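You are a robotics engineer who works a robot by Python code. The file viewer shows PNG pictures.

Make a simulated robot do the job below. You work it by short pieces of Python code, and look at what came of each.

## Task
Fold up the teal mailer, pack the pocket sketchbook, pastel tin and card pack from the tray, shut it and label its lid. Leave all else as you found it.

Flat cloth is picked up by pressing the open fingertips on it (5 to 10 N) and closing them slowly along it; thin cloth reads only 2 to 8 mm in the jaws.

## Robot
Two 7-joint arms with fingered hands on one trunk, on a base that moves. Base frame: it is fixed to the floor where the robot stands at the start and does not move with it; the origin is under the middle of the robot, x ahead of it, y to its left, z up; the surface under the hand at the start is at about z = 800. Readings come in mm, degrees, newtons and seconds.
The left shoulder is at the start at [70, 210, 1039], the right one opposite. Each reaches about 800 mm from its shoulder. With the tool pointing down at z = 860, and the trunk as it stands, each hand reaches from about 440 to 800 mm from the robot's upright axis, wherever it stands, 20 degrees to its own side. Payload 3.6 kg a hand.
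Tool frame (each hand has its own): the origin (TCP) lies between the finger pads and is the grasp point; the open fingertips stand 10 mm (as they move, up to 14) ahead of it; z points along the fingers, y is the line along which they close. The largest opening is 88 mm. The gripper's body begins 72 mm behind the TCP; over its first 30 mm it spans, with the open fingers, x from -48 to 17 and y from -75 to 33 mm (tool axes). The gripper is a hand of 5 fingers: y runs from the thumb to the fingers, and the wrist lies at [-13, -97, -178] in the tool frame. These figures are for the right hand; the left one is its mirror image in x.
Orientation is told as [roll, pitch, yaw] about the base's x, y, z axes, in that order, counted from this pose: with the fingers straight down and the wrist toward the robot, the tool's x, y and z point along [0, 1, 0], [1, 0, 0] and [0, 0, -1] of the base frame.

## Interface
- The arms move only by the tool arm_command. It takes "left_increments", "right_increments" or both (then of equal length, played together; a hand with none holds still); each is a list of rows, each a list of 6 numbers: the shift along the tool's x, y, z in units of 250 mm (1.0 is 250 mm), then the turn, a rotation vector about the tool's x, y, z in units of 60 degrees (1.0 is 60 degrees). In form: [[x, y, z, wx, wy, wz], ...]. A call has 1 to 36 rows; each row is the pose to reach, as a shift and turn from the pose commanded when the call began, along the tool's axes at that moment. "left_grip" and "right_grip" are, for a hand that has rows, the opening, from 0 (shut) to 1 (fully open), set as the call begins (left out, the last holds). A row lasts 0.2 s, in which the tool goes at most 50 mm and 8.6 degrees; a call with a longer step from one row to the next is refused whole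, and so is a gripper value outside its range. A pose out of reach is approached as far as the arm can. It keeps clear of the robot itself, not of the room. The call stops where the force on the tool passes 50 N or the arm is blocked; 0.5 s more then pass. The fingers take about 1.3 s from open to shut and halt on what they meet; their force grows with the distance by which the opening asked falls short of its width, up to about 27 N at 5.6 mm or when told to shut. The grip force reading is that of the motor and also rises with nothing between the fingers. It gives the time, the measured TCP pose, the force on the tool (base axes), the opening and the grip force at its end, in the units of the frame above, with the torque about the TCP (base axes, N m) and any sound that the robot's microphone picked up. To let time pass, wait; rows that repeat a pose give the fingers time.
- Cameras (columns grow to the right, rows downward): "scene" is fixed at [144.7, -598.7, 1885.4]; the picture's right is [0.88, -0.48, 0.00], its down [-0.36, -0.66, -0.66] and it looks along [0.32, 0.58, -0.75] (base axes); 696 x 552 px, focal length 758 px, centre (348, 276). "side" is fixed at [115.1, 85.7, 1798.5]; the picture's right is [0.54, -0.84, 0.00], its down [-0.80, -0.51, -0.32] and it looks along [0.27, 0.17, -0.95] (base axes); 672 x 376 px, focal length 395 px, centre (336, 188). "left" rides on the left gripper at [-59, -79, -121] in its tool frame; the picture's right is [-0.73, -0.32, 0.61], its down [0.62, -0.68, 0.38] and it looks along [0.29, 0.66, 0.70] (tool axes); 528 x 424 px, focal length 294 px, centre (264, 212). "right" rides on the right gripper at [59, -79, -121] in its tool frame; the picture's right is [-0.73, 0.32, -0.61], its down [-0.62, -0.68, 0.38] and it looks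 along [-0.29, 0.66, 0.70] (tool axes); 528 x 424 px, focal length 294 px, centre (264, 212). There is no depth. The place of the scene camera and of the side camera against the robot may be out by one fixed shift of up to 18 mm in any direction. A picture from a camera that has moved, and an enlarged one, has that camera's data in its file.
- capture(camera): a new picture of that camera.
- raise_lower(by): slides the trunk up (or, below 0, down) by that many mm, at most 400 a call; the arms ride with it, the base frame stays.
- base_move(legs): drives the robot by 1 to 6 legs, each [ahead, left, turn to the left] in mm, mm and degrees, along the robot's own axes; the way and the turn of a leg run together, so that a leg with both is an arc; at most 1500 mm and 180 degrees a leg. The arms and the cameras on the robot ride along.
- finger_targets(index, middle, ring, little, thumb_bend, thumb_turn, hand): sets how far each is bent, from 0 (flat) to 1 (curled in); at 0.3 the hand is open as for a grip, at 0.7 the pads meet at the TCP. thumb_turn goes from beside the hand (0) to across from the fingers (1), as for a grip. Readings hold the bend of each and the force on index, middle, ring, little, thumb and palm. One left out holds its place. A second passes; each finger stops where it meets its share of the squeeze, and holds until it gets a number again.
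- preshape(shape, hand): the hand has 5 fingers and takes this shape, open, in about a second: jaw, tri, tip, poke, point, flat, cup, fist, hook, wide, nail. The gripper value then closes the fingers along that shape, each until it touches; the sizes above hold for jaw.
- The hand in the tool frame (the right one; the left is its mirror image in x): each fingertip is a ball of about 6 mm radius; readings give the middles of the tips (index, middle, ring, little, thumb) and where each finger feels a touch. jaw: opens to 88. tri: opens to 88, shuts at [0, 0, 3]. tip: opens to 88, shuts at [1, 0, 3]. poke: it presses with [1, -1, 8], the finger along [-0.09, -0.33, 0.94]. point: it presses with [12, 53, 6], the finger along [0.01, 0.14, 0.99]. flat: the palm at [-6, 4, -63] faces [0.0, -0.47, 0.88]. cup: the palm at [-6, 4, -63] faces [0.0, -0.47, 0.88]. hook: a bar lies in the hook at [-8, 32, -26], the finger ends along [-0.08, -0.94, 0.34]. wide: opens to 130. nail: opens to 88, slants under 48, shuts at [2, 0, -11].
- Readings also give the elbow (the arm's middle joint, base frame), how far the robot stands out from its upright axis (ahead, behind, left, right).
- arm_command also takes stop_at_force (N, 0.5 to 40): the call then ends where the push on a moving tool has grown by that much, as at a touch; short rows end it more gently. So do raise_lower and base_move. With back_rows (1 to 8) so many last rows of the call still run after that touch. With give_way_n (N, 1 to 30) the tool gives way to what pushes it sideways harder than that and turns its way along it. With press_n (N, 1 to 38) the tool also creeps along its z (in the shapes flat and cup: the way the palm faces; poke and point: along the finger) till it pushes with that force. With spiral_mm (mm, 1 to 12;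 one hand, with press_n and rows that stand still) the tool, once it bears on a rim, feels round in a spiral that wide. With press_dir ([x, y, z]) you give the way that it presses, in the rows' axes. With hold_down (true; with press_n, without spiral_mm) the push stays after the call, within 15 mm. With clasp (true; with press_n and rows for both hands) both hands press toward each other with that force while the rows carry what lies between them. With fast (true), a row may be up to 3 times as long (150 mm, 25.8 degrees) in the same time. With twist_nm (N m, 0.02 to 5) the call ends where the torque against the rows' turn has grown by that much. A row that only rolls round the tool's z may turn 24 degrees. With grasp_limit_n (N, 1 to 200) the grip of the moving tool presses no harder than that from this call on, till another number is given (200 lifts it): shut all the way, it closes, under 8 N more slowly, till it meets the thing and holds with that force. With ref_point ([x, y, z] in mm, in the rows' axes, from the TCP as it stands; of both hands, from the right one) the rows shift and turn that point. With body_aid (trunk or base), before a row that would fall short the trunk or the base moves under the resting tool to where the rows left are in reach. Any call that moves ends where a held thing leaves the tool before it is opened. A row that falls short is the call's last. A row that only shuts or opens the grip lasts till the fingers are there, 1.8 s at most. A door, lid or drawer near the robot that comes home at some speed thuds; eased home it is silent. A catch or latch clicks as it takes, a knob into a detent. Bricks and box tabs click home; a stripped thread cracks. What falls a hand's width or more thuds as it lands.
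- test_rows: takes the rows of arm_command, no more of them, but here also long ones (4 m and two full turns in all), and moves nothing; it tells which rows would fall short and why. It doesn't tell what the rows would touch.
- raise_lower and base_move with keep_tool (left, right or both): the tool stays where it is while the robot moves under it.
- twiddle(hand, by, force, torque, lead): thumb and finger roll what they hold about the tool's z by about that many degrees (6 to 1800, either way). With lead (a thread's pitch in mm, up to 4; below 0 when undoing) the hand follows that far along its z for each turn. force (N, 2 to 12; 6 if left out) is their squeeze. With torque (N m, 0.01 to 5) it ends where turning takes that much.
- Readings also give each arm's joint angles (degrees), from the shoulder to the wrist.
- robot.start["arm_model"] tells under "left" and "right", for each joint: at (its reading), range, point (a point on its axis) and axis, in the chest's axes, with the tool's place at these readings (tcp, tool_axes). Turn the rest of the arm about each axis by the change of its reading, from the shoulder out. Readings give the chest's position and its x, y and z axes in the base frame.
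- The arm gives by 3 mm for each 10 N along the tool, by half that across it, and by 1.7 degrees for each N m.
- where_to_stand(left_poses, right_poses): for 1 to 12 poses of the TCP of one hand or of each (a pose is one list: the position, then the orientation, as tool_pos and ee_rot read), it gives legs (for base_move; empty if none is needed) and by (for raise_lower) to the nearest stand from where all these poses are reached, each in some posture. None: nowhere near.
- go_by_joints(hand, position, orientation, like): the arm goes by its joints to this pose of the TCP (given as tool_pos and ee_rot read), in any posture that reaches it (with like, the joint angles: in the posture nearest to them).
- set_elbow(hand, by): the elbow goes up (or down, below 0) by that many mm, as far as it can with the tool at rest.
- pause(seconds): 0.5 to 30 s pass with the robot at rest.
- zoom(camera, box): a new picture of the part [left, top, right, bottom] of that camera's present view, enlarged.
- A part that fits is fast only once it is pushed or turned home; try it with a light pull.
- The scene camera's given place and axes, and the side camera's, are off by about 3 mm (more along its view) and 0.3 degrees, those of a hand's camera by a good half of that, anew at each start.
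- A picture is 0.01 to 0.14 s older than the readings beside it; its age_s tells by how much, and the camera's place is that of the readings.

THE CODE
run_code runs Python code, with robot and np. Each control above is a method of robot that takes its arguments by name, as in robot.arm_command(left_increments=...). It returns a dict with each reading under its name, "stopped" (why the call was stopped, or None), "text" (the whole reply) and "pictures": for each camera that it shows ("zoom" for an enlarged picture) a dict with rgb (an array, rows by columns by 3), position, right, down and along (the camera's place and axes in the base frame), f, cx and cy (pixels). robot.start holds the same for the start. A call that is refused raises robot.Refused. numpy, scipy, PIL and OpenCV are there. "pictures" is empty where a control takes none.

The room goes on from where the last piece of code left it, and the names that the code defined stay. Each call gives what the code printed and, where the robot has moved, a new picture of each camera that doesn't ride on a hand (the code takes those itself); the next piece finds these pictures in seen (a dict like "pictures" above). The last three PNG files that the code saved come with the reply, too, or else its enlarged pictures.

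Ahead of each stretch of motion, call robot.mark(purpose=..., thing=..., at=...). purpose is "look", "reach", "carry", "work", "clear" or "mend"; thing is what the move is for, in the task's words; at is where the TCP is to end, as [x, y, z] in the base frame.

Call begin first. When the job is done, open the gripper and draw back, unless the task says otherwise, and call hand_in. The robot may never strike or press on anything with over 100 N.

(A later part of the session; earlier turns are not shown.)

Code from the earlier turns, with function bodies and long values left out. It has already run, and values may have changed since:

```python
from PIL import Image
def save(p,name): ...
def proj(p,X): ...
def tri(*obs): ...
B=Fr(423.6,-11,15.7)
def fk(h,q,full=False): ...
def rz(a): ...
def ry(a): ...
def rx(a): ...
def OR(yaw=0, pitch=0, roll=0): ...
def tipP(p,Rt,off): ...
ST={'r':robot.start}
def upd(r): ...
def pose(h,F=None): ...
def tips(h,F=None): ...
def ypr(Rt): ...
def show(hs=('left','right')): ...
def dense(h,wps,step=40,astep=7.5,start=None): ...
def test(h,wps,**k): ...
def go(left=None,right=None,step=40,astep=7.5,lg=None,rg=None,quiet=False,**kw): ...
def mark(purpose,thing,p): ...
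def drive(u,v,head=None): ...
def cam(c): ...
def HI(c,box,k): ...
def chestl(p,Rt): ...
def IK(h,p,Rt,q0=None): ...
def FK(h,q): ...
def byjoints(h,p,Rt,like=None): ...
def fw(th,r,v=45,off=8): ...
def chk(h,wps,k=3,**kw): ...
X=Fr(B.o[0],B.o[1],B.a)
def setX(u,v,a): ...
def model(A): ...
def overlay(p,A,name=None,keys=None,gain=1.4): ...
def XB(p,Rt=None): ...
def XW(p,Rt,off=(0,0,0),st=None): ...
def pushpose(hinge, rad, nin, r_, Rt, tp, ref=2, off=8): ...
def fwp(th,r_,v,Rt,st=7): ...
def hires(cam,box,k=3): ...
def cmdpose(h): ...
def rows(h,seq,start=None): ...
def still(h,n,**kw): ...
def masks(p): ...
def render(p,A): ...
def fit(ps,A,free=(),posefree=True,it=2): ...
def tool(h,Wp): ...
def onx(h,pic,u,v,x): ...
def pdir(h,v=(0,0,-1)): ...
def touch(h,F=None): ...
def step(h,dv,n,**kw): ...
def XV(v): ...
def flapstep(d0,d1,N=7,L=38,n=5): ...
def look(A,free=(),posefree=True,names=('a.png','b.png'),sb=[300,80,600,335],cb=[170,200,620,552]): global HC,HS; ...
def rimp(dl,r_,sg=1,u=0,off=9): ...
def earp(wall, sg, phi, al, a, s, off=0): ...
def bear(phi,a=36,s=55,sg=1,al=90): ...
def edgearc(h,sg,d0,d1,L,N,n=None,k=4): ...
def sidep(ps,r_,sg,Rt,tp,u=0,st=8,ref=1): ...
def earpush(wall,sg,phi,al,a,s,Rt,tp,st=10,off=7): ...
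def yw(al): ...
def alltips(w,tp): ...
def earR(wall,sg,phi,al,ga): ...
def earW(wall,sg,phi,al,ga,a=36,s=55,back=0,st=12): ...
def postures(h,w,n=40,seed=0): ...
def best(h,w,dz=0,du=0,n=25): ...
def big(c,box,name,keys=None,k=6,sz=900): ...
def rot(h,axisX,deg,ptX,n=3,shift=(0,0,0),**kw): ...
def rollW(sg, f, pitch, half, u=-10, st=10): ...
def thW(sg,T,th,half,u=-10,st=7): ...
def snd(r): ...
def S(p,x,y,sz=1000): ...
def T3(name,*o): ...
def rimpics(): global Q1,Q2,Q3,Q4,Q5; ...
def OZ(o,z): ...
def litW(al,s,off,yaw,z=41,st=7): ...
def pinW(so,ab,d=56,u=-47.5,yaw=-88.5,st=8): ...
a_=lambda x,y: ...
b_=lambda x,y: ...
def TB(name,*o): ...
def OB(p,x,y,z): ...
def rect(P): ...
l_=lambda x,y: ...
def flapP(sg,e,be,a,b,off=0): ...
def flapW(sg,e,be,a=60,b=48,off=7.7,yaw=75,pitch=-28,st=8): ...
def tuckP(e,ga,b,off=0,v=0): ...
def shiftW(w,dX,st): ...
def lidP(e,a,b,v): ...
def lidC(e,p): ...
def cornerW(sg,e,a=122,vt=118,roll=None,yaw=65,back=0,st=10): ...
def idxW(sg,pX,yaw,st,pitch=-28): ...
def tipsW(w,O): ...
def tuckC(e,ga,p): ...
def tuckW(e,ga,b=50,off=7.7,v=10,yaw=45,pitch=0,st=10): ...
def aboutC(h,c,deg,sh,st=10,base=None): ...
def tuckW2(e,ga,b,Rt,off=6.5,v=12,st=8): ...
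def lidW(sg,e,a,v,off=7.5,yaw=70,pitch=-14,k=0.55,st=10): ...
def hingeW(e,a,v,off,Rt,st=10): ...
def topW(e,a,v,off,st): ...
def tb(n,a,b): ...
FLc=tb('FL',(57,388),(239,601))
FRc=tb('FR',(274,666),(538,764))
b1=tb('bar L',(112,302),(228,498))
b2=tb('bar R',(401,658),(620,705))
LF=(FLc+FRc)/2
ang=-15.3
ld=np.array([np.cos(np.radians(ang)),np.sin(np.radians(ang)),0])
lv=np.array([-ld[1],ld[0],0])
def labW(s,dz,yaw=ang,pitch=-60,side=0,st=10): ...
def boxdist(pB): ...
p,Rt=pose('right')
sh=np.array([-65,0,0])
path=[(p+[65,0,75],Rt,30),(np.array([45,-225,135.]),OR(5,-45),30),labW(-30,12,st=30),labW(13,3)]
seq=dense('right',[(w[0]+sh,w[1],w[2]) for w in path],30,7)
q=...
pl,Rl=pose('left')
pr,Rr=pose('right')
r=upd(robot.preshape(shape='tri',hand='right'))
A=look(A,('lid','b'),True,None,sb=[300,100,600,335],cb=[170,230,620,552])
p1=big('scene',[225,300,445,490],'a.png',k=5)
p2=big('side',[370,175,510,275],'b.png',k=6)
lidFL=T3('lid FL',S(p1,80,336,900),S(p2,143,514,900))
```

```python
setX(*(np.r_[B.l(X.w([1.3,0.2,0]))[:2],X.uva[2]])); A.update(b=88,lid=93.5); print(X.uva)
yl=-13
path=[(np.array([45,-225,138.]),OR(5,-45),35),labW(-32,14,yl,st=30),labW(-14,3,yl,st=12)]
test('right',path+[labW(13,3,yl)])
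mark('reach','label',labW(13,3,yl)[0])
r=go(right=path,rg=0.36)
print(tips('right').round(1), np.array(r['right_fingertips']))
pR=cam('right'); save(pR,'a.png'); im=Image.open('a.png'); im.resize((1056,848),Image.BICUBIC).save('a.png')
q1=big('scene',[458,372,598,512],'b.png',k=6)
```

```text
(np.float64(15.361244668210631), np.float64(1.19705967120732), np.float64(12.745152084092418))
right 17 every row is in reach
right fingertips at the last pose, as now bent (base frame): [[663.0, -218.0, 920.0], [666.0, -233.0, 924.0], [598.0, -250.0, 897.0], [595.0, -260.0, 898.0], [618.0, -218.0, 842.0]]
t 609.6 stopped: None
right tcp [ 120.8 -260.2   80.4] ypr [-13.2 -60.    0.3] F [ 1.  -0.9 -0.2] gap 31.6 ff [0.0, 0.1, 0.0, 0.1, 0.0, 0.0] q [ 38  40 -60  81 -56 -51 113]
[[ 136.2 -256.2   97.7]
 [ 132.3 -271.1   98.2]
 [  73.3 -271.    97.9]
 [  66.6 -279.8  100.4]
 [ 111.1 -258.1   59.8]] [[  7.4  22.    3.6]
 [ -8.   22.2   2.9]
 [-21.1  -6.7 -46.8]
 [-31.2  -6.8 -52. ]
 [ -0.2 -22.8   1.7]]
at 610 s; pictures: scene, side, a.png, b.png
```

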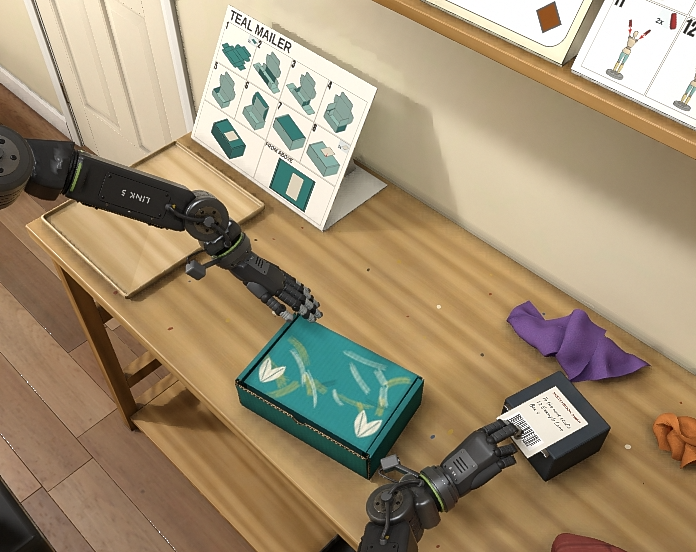

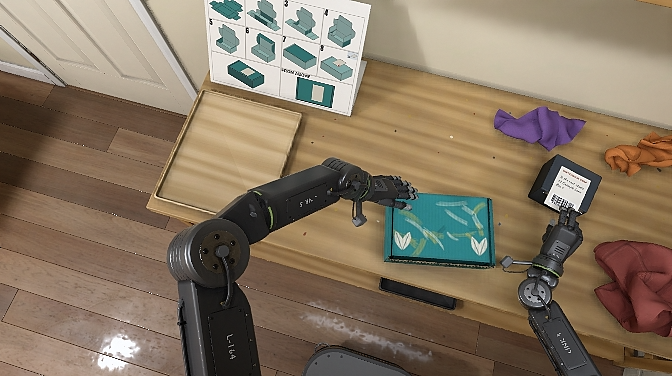

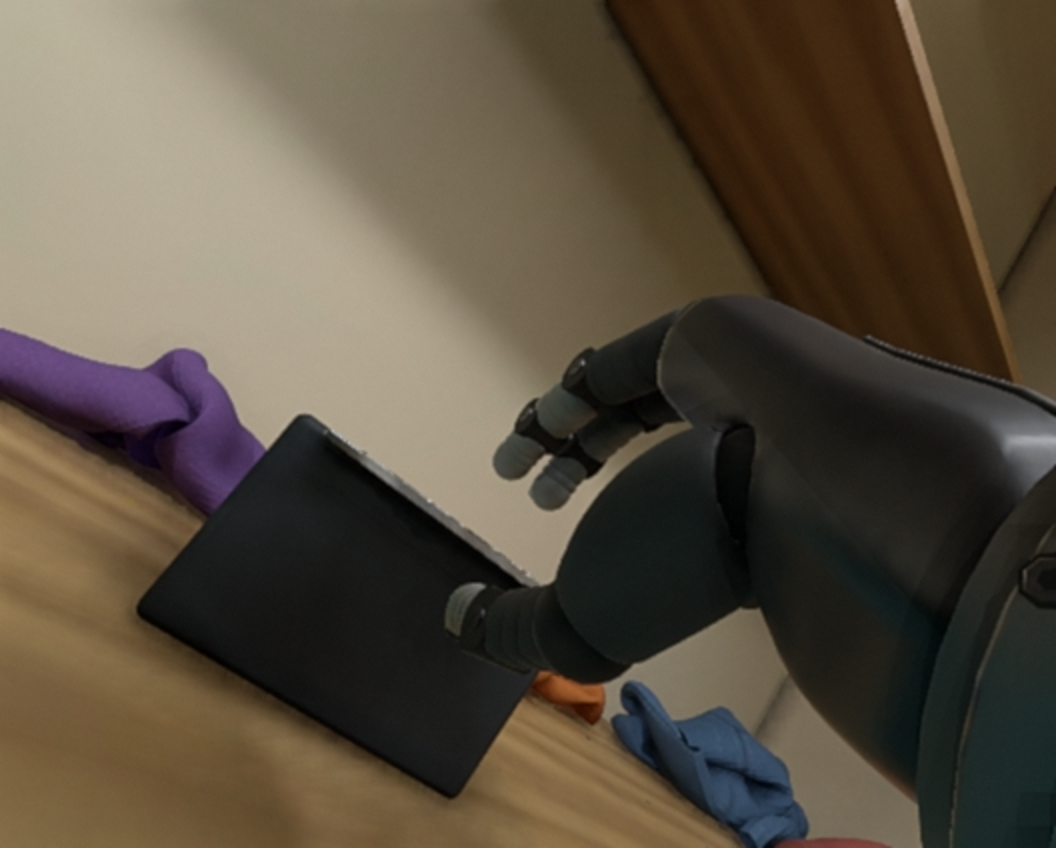

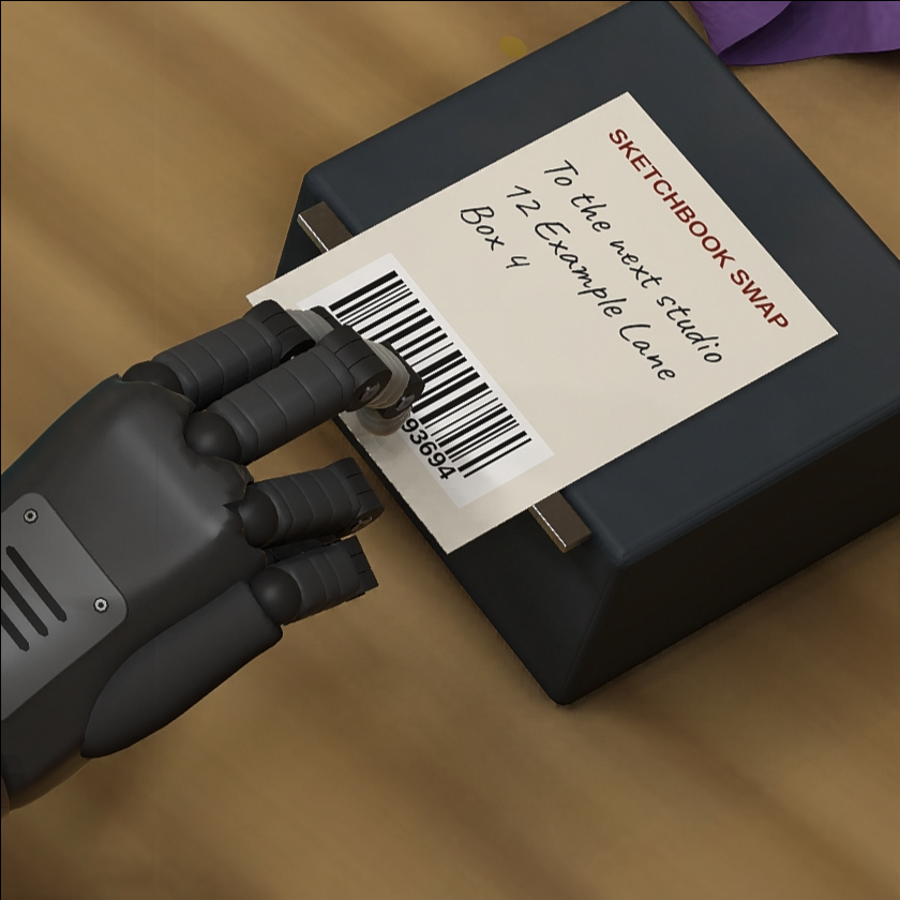

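```python
pz=HI('right',[130,180,300,320],6)
im=Image.fromarray(pz['rgb']).convert('RGB'); from PIL import ImageDraw
d=ImageDraw.Draw(im)
for P in (FLc,FRc,LF,b1,b2):
    x,y=proj(pz,B.w(P))[:2]; d.ellipse([x-3,y-3,x+3,y+3],outline='red')
im.save('a.png'); print(B.l(pz['position']))
```

```text
[  -7.02648043 -170.55991582   72.5       ]
at 610 s; pictures: a.png
```

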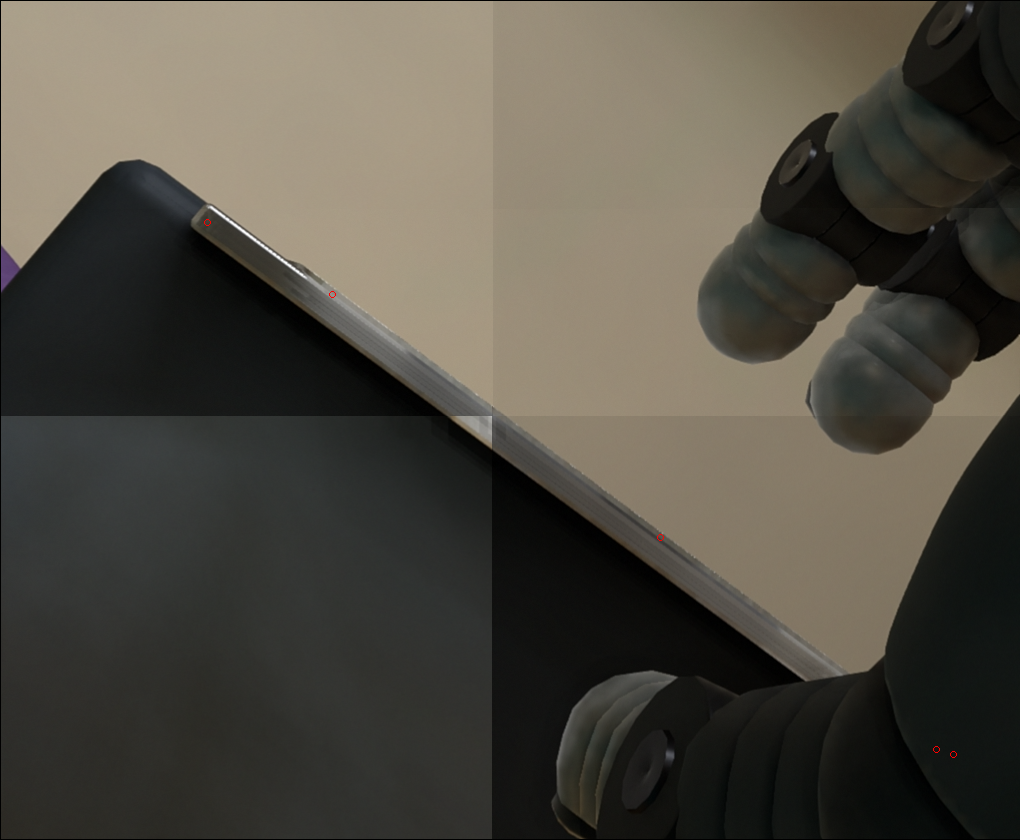

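```python
r=go(right=[labW(13,3,yl,st=9)],quiet=True)
mark('work','label',labW(13,3,yl)[0])
r=still('right',2,right_grip=0.0,grasp_limit_n=8); snd(r)
print(tips('right').round(1), touch('right',B))
pz=HI('right',[130,170,330,330],5); save(pz,'a.png'); q1=big('scene',[458,372,598,512],'b.png',k=6)
```

```text
t 613.1 stopped: None
right tcp [ 146.9 -264.8   81.1] ypr [-13.4 -59.9   0.5] F [ 0.7 -0.2  1.7] gap 0.0 ff [6.2, 2.5, 0.0, 0.0, 5.6, 0.0] q [ 41  37 -59  73 -58 -47 115]
SOUND: []
[[ 153.9 -257.8   81.9]
 [ 148.7 -272.9   83.6]
 [  96.4 -275.7  101.9]
 [  90.7 -283.1  102.7]
 [ 145.5 -265.    74.2]] [[153.1, -257.7, 78.8], [150.3, -271.8, 78.3], None, None, [142.9, -264.0, 78.8]]
at 613 s; pictures: scene, side, a.png, b.png
```

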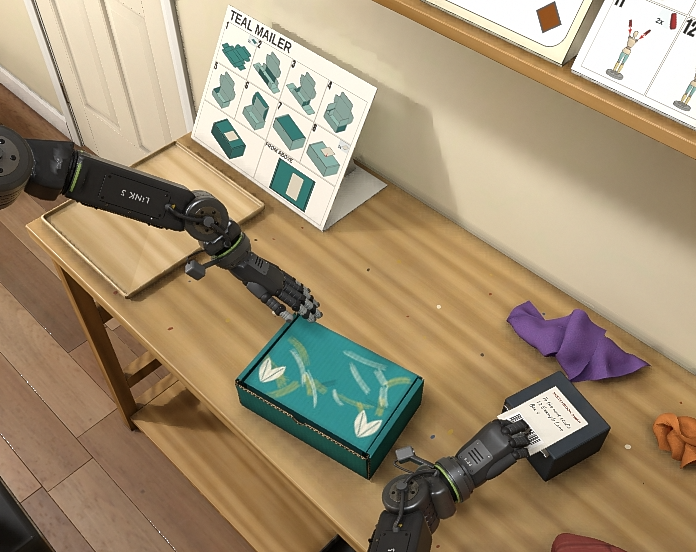

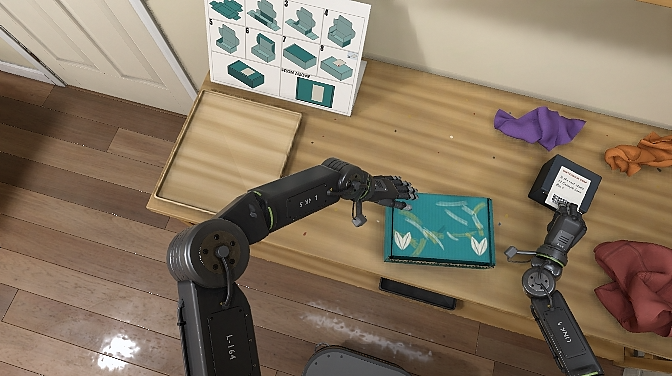

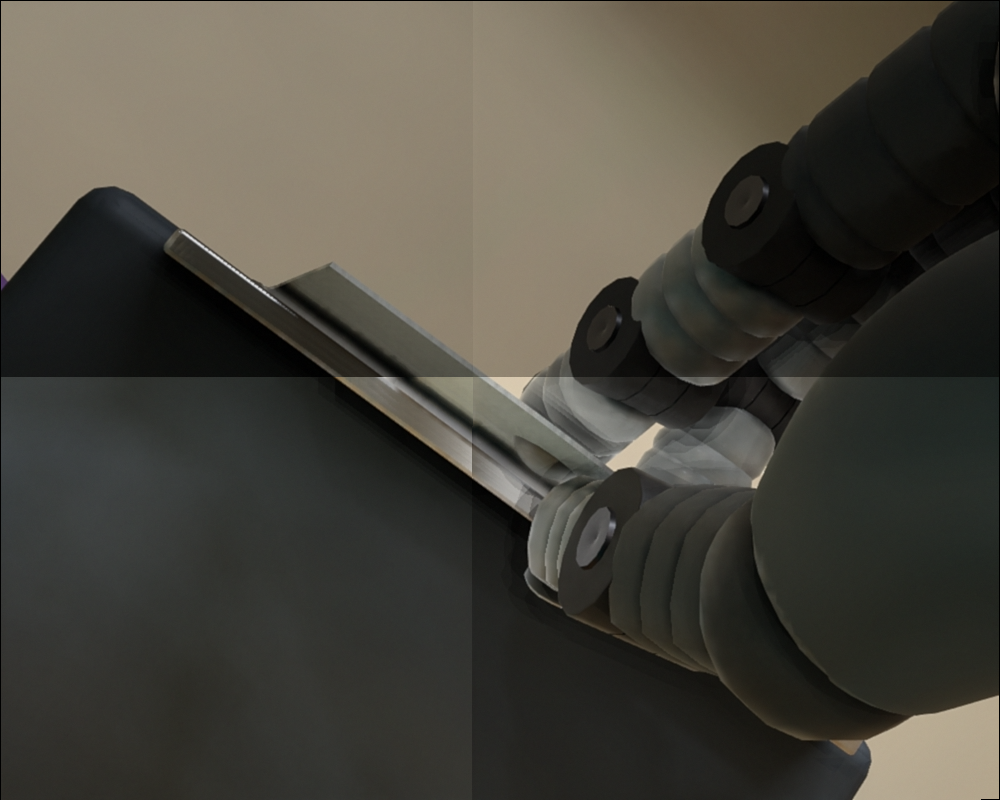

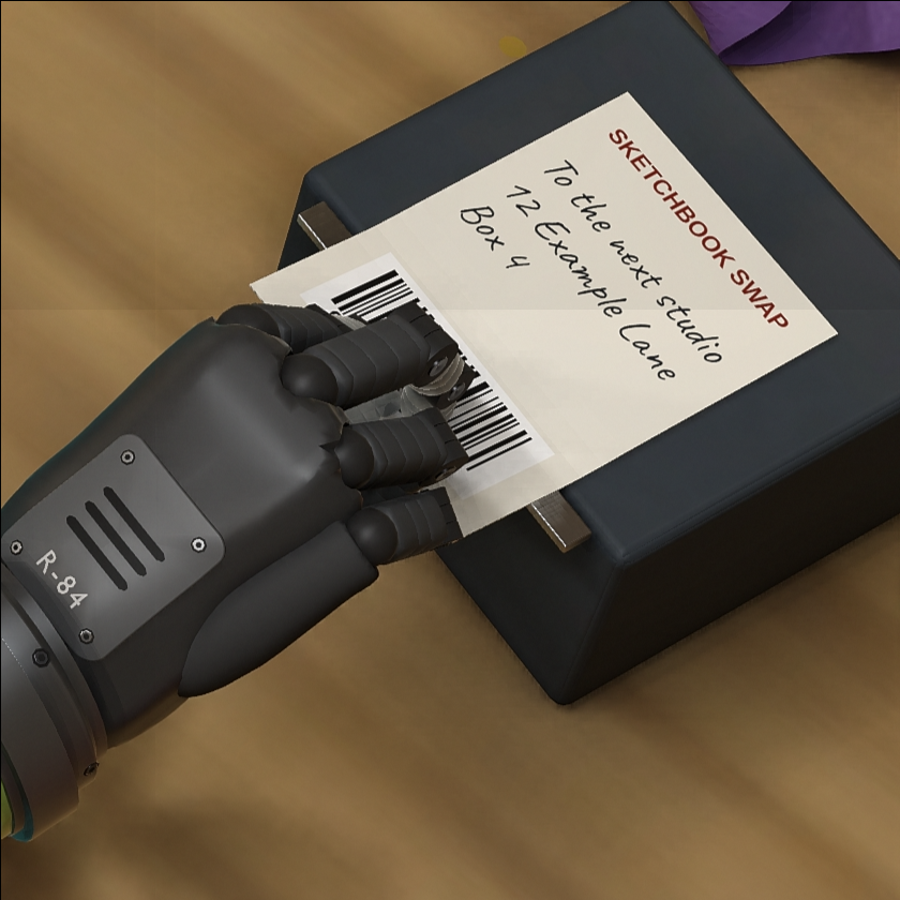

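```python
pr,Rr=pose('right')
W=[(pr+ld*3+[0,0,12],Rr,4),(pr+ld*8+[0,0,28],Rr,5)]
mark('carry','label',W[-1][0])
r=go(right=W,stop_at_force=5); snd(r)
print(tips('right').round(1)[[0,1,4]], touch('right',B))
pz=HI('right',[100,150,340,370],4); save(pz,'a.png'); q1=big('scene',[458,362,618,512],'b.png',k=6)
```

```text
t 615.2 stopped: None
right tcp [ 153.8 -267.3  107.4] ypr [-13.3 -59.9   0.4] F [-0.4  1.1  0.7] gap 0.0 ff [4.5, 2.3, 0.1, 0.0, 6.3, 0.0] q [ 44  38 -60  76 -53 -47 111]
SOUND: []
[[ 159.8 -260.6  106.7]
 [ 155.4 -276.2  108.8]
 [ 152.3 -267.1  100.9]] [[157.5, -259.8, 104.9], [152.4, -275.0, 105.9], None, None, [154.1, -267.6, 104.8]]
at 615 s; pictures: scene, side, a.png, b.png
```

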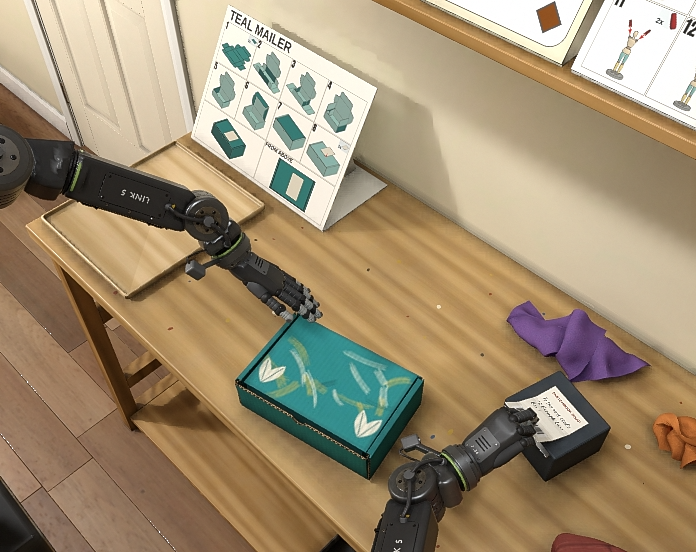

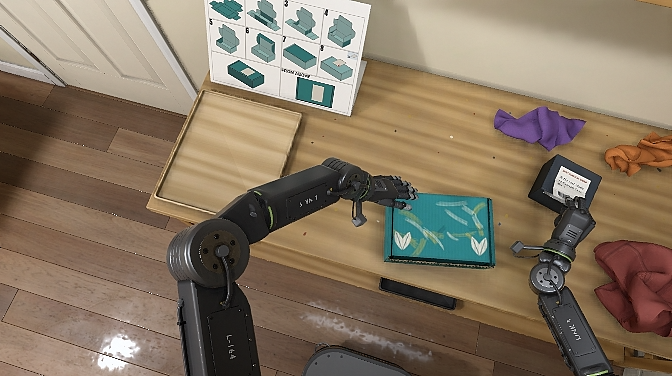

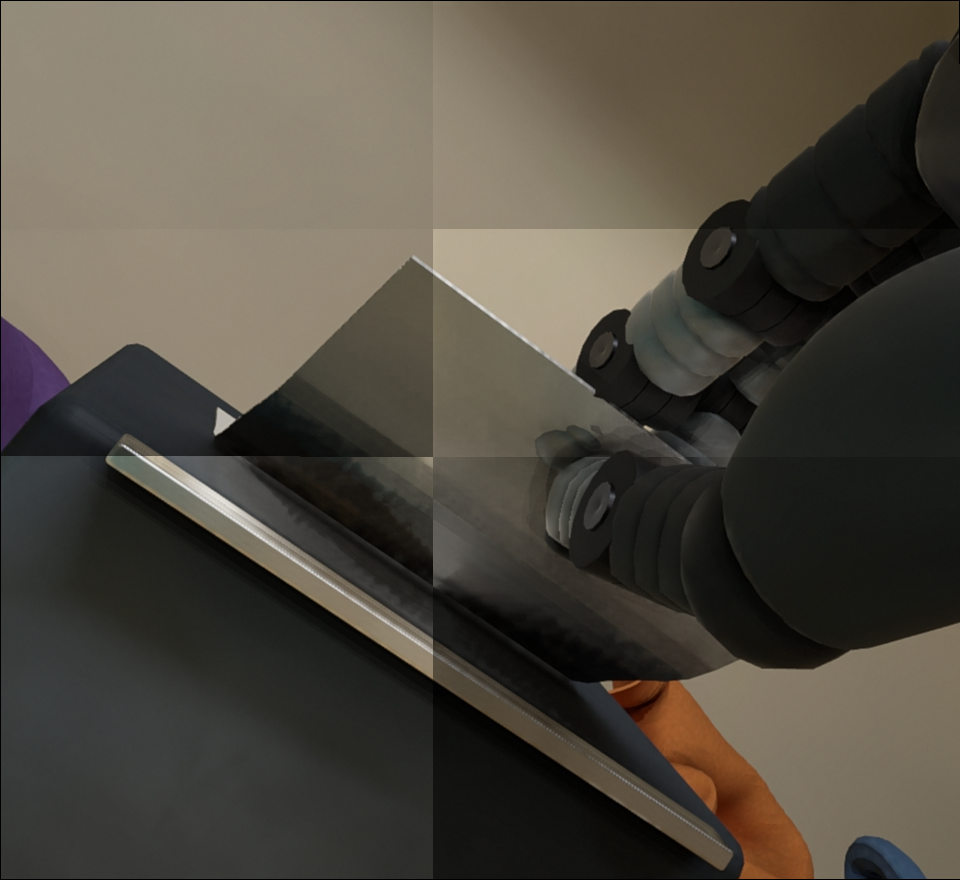

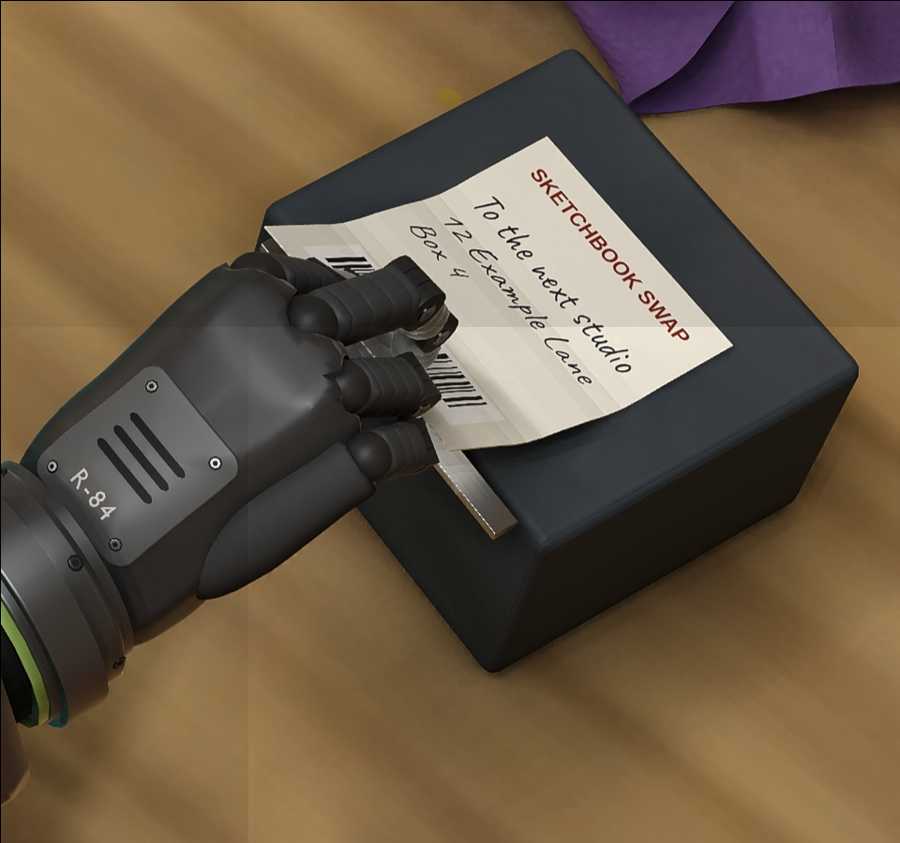

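```python
pr,Rr=pose('right')
W=[(pr+ld*6+[0,0,22],Rr,5),(pr+ld*10+[0,0,42],Rr,5),(pr+ld*8+[0,0,62],Rr,7)]
mark('carry','label',W[-1][0])
r=go(right=W,stop_at_force=5); snd(r)
print(tips('right').round(1)[[0,1,4]], touch('right',B))
pz=HI('right',[60,120,360,410],3); save(pz,'a.png'); q1=big('scene',[458,322,628,502],'b.png',k=6); q2=big('side',[520,130,630,240],'c.png',k=6)
```

```text
t 618.7 stopped: None
right tcp [ 162. -269.  170.] ypr [-13.3 -59.9   0.4] F [-0.9  0.5  0.8] gap 0.0 ff [3.3, 3.5, 0.0, 0.0, 7.2, 0.0] q [ 48  41 -57  82 -42 -46 100]
SOUND: []
[[ 167.7 -262.   170.2]
 [ 163.  -276.9  172.3]
 [ 161.2 -267.2  163.8]] [[164.8, -261.1, 166.1], [161.3, -276.5, 168.3], None, None, [162.7, -268.3, 167.6]]
at 619 s; pictures: scene, side, a.png, b.png, c.png
```

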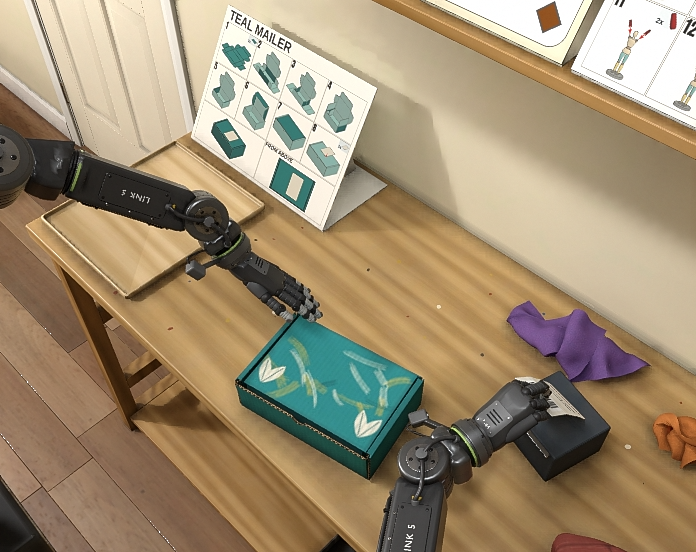

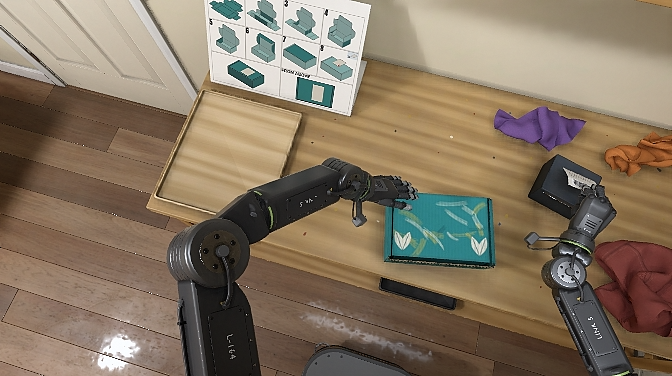

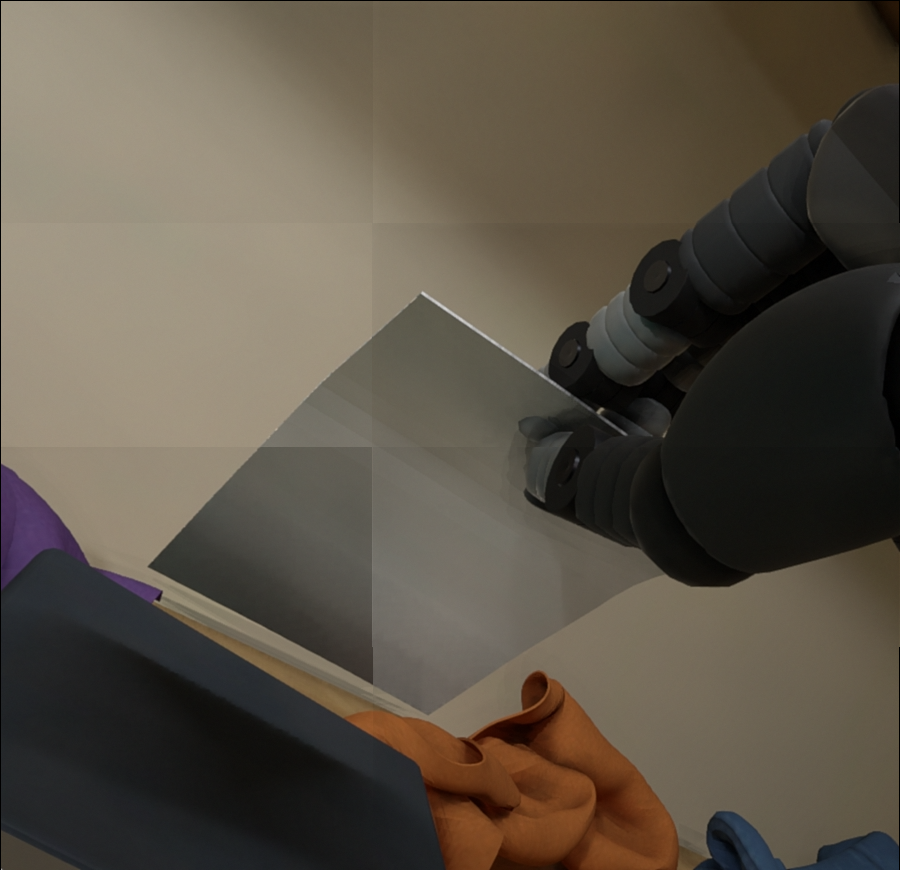

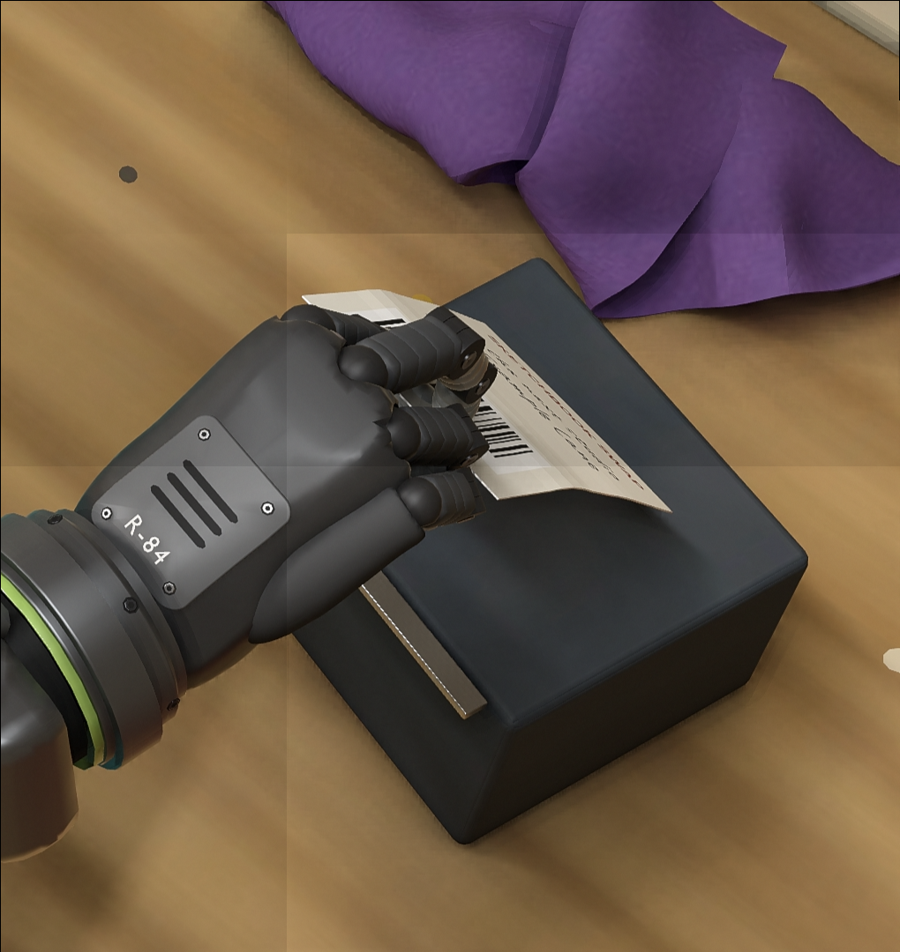

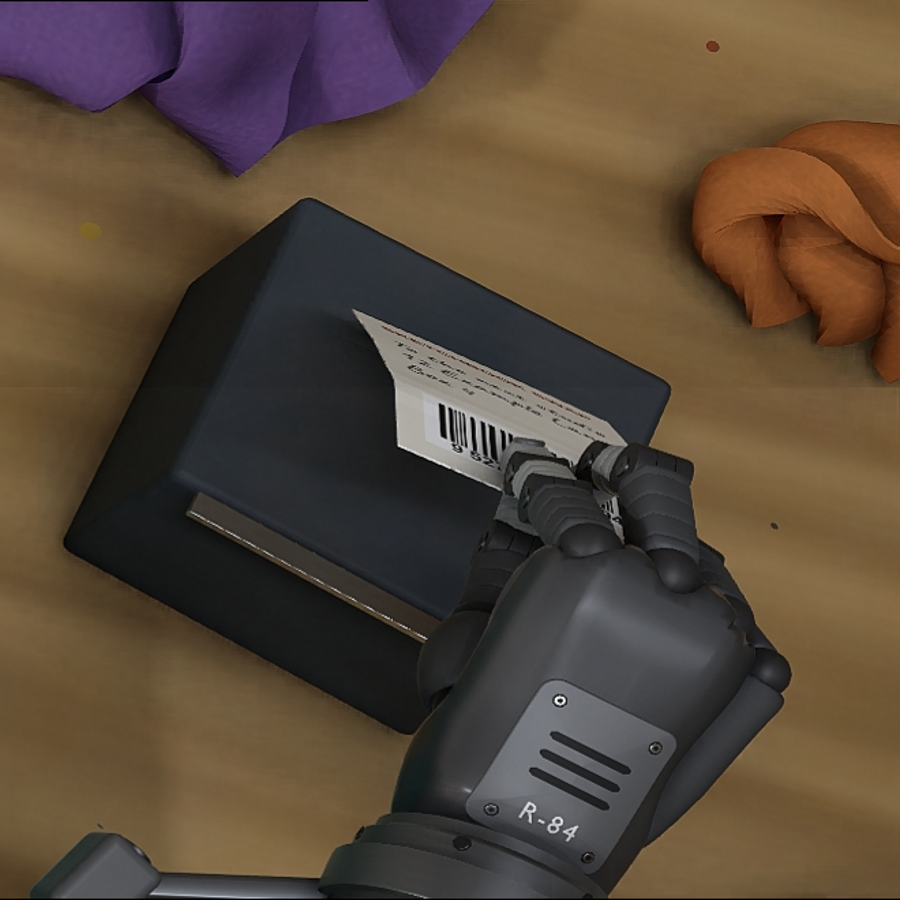

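```python
print(pz['rgb'].shape)
def tq(n,*o):
    x,e=tri(*o); x=B.l(x); p,Rt=pose('right'); print(n,x.round(1),np.round(e,1),'tool',(Rt.T@(x-p)).round(1)); return x
a1=tq('far L',S(q2,353,309,900),S(pz,148,567,900))
a2=tq('far R',S(q1,671,512,900),S(pz,428,714,900))
a3=tq('front L',S(q2,398,446,900),S(q1,302,297,900),S(pz,422,292,900))
a4=tq('kink L',S(q2,393,380,900),S(q1,383,290,900),S(pz,330,378,900))
a5=tq('kink R',S(q1,577,489,900),S(pz,610,598,900))
print(np.linalg.norm(a1-a2),np.linalg.norm(a3-a4),np.linalg.norm(a4-a1), np.degrees(np.arctan2(*(a1-a2)[[1,0]]))-90,(a1-a2))
for a,b in ((a3,a4),(a4,a1)): d=b-a; print(np.degrees(np.arctan2(d[2],np.hypot(d[0],d[1]))).round(1),np.degrees(np.arctan2(d[1],d[0])).round(1))
```

```text
(870, 900, 3)
far L [ 242.2 -251.4   95.1] [0.6 0.6] tool [ 34.9 -27.6 101.9]
far R [ 226.7 -325.4   98.3] [0.1 0.1] tool [-40.7 -23.9 101.4]
front L [ 161.9 -230.6  173.1] [0.4 0.2 0.6] tool [37.4 -1.8 -9. ]
kink L [ 192.4 -238.4  152.7] [0.9 0.9 0.6] tool [36.5 -3.6 28.5]
kink R [ 180.8 -312.4  149.6] [0.2 0.2] tool [-38.2  -3.5  34.5]
75.66885568743851 37.50755939416933 77.24046332793856 -11.83932453306214 [15.51078237 73.99219249 -3.2166444 ]
-32.9 -14.5
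-48.2 -14.6
at 619 s; pictures: none, as the robot has not moved
```

```python
UT,VT=3.0,-20.0
def lidz(u): return 77-(82-u)*4.5/155
def shape(th,ph2=None):
    ph1=np.radians(th+3)
    if ph2 is None:
        ph2=ph1
        for i in range(20): ph2=ph1+np.radians(15.3)*np.cos(ph2)/np.cos(np.radians(48.2))
    return ph1,ph2
def farW(th,uf,zf,ph2=None,v=VT,yaw=0.0,roll=1.4,st=10):
    ph1,ph2=shape(th,ph2); t=np.radians(th)
    Rt=rz(yaw)@rx(roll)@OR(0,-(90-th))
    kink=np.array([uf-77.2*np.cos(ph2),v,zf+77.2*np.sin(ph2)])
    return XB(kink-Rt@np.array([-1.3,-3.5,29.5]),Rt)+(st,)
print(np.degrees(shape(18)), (rx(1.4)@[0,1,0]))
wh=farW(18,UT+57.25,lidz(60)+12,st=14)
pr,Rr=pose('right')
W=[(pr+[-15,15,8],Rr,20),(0.45*pr+0.55*wh[0]+[0,0,25],OR(1,-67),35),(wh[0]+[0,-8,16],wh[1],30),wh]
print(X.l(B.w(wh[0]))); chk('right',W+[farW(30,60,75,ph2=np.radians(3))],k=2); test('right',W); print(tips('left',X).round())
```

```text
[21.         38.87145537] [0.         0.99970149 0.02443218]
[-26.82912336 -19.00443917 149.28284656]
[ 154. -261.  174.] [ 47.  41. -57.  84. -41. -48.  98.] 0.0
[ 131. -230.  179.] [ 45.  41. -57.  92. -43. -51.  97.] 0.0
[ 100. -182.  181.] [ 41.  41. -58.  99. -48. -52.  97.] 0.0
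[  69. -134.  184.] [ 38.  40. -59. 105. -53. -53.  98.] 0.0
[ 39. -93. 176.] [ 35.  38. -60. 108. -60. -53.  99.] 0.0
[  9. -52. 169.] [ 32.  35. -62. 110. -66. -53. 101.] 0.0
[ -7. -27. 157.] [ 30.  33. -64. 109. -71. -52. 103.] 0.0
[ -9. -24. 141.] [ 28.  32. -63. 108. -71. -52. 102.] 0.0
[-13. -25. 123.] [ 27.  32. -63. 109. -67. -51.  99.] 0.0
[-18. -26. 106.] [ 26.  32. -63. 109. -63. -50.  96.] 0.0
right 14 every row is in reach
right fingertips at the last pose, as now bent (base frame): [[423.0, -26.0, 950.0], [430.0, -40.0, 951.0], [387.0, -79.0, 961.0], [388.0, -90.0, 961.0], [423.0, -34.0, 942.0]]
[[ 52.  69. 122.]
 [ 71.  70. 113.]
 [ 84.  85. 113.]
 [ 96. 108. 120.]
 [ 21.  89. 147.]]
at 619 s; pictures: scene, side
```

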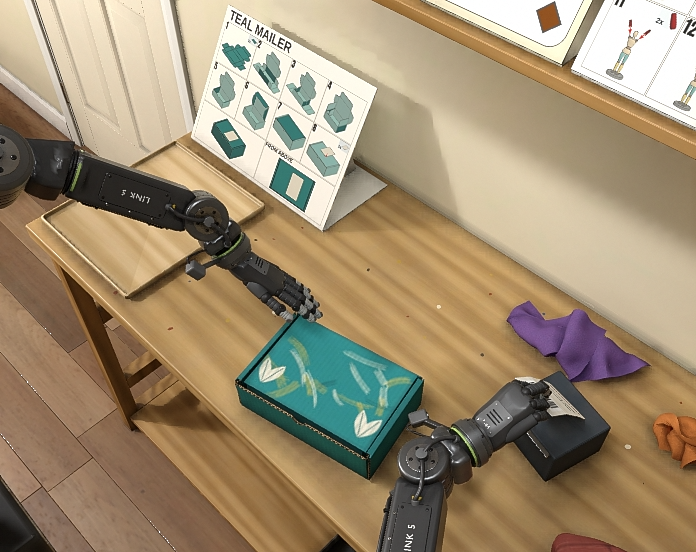

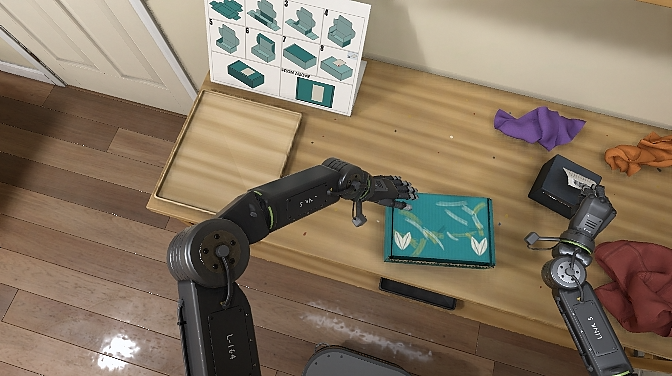

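```python
wh=farW(18,UT+57.25,lidz(60)+15,st=12); W[-1]=wh; W[-2]=(wh[0]+[0,-8,14],wh[1],25)
mark('carry','label',wh[0])
r=go(right=W,step=30,astep=6); snd(r)
q1=big('scene',[280,310,440,470],'a.png',k=6); q2=big('side',[400,180,510,280],'b.png',k=6); pz=HI('right',[40,110,340,410],3); save(pz,'c.png'); print(touch('right'))
```

```text
t 622.2 stopped: None
right tcp [ -7.4 -24.1 152. ] ypr [ 10.1 -71.9   2.9] F [-0.5 -0.2  0.1] gap 0.0 ff [3.6, 3.4, 0.0, 0.1, 7.1, 0.1] q [ 34  34 -70 109 -71 -56 105]
SOUND: []
[[-25.6, -10.7, 149.5], [-26.5, -26.8, 149.4], None, None, [-26.5, -18.6, 149.7]]
at 622 s; pictures: scene, side, a.png, b.png, c.png
```

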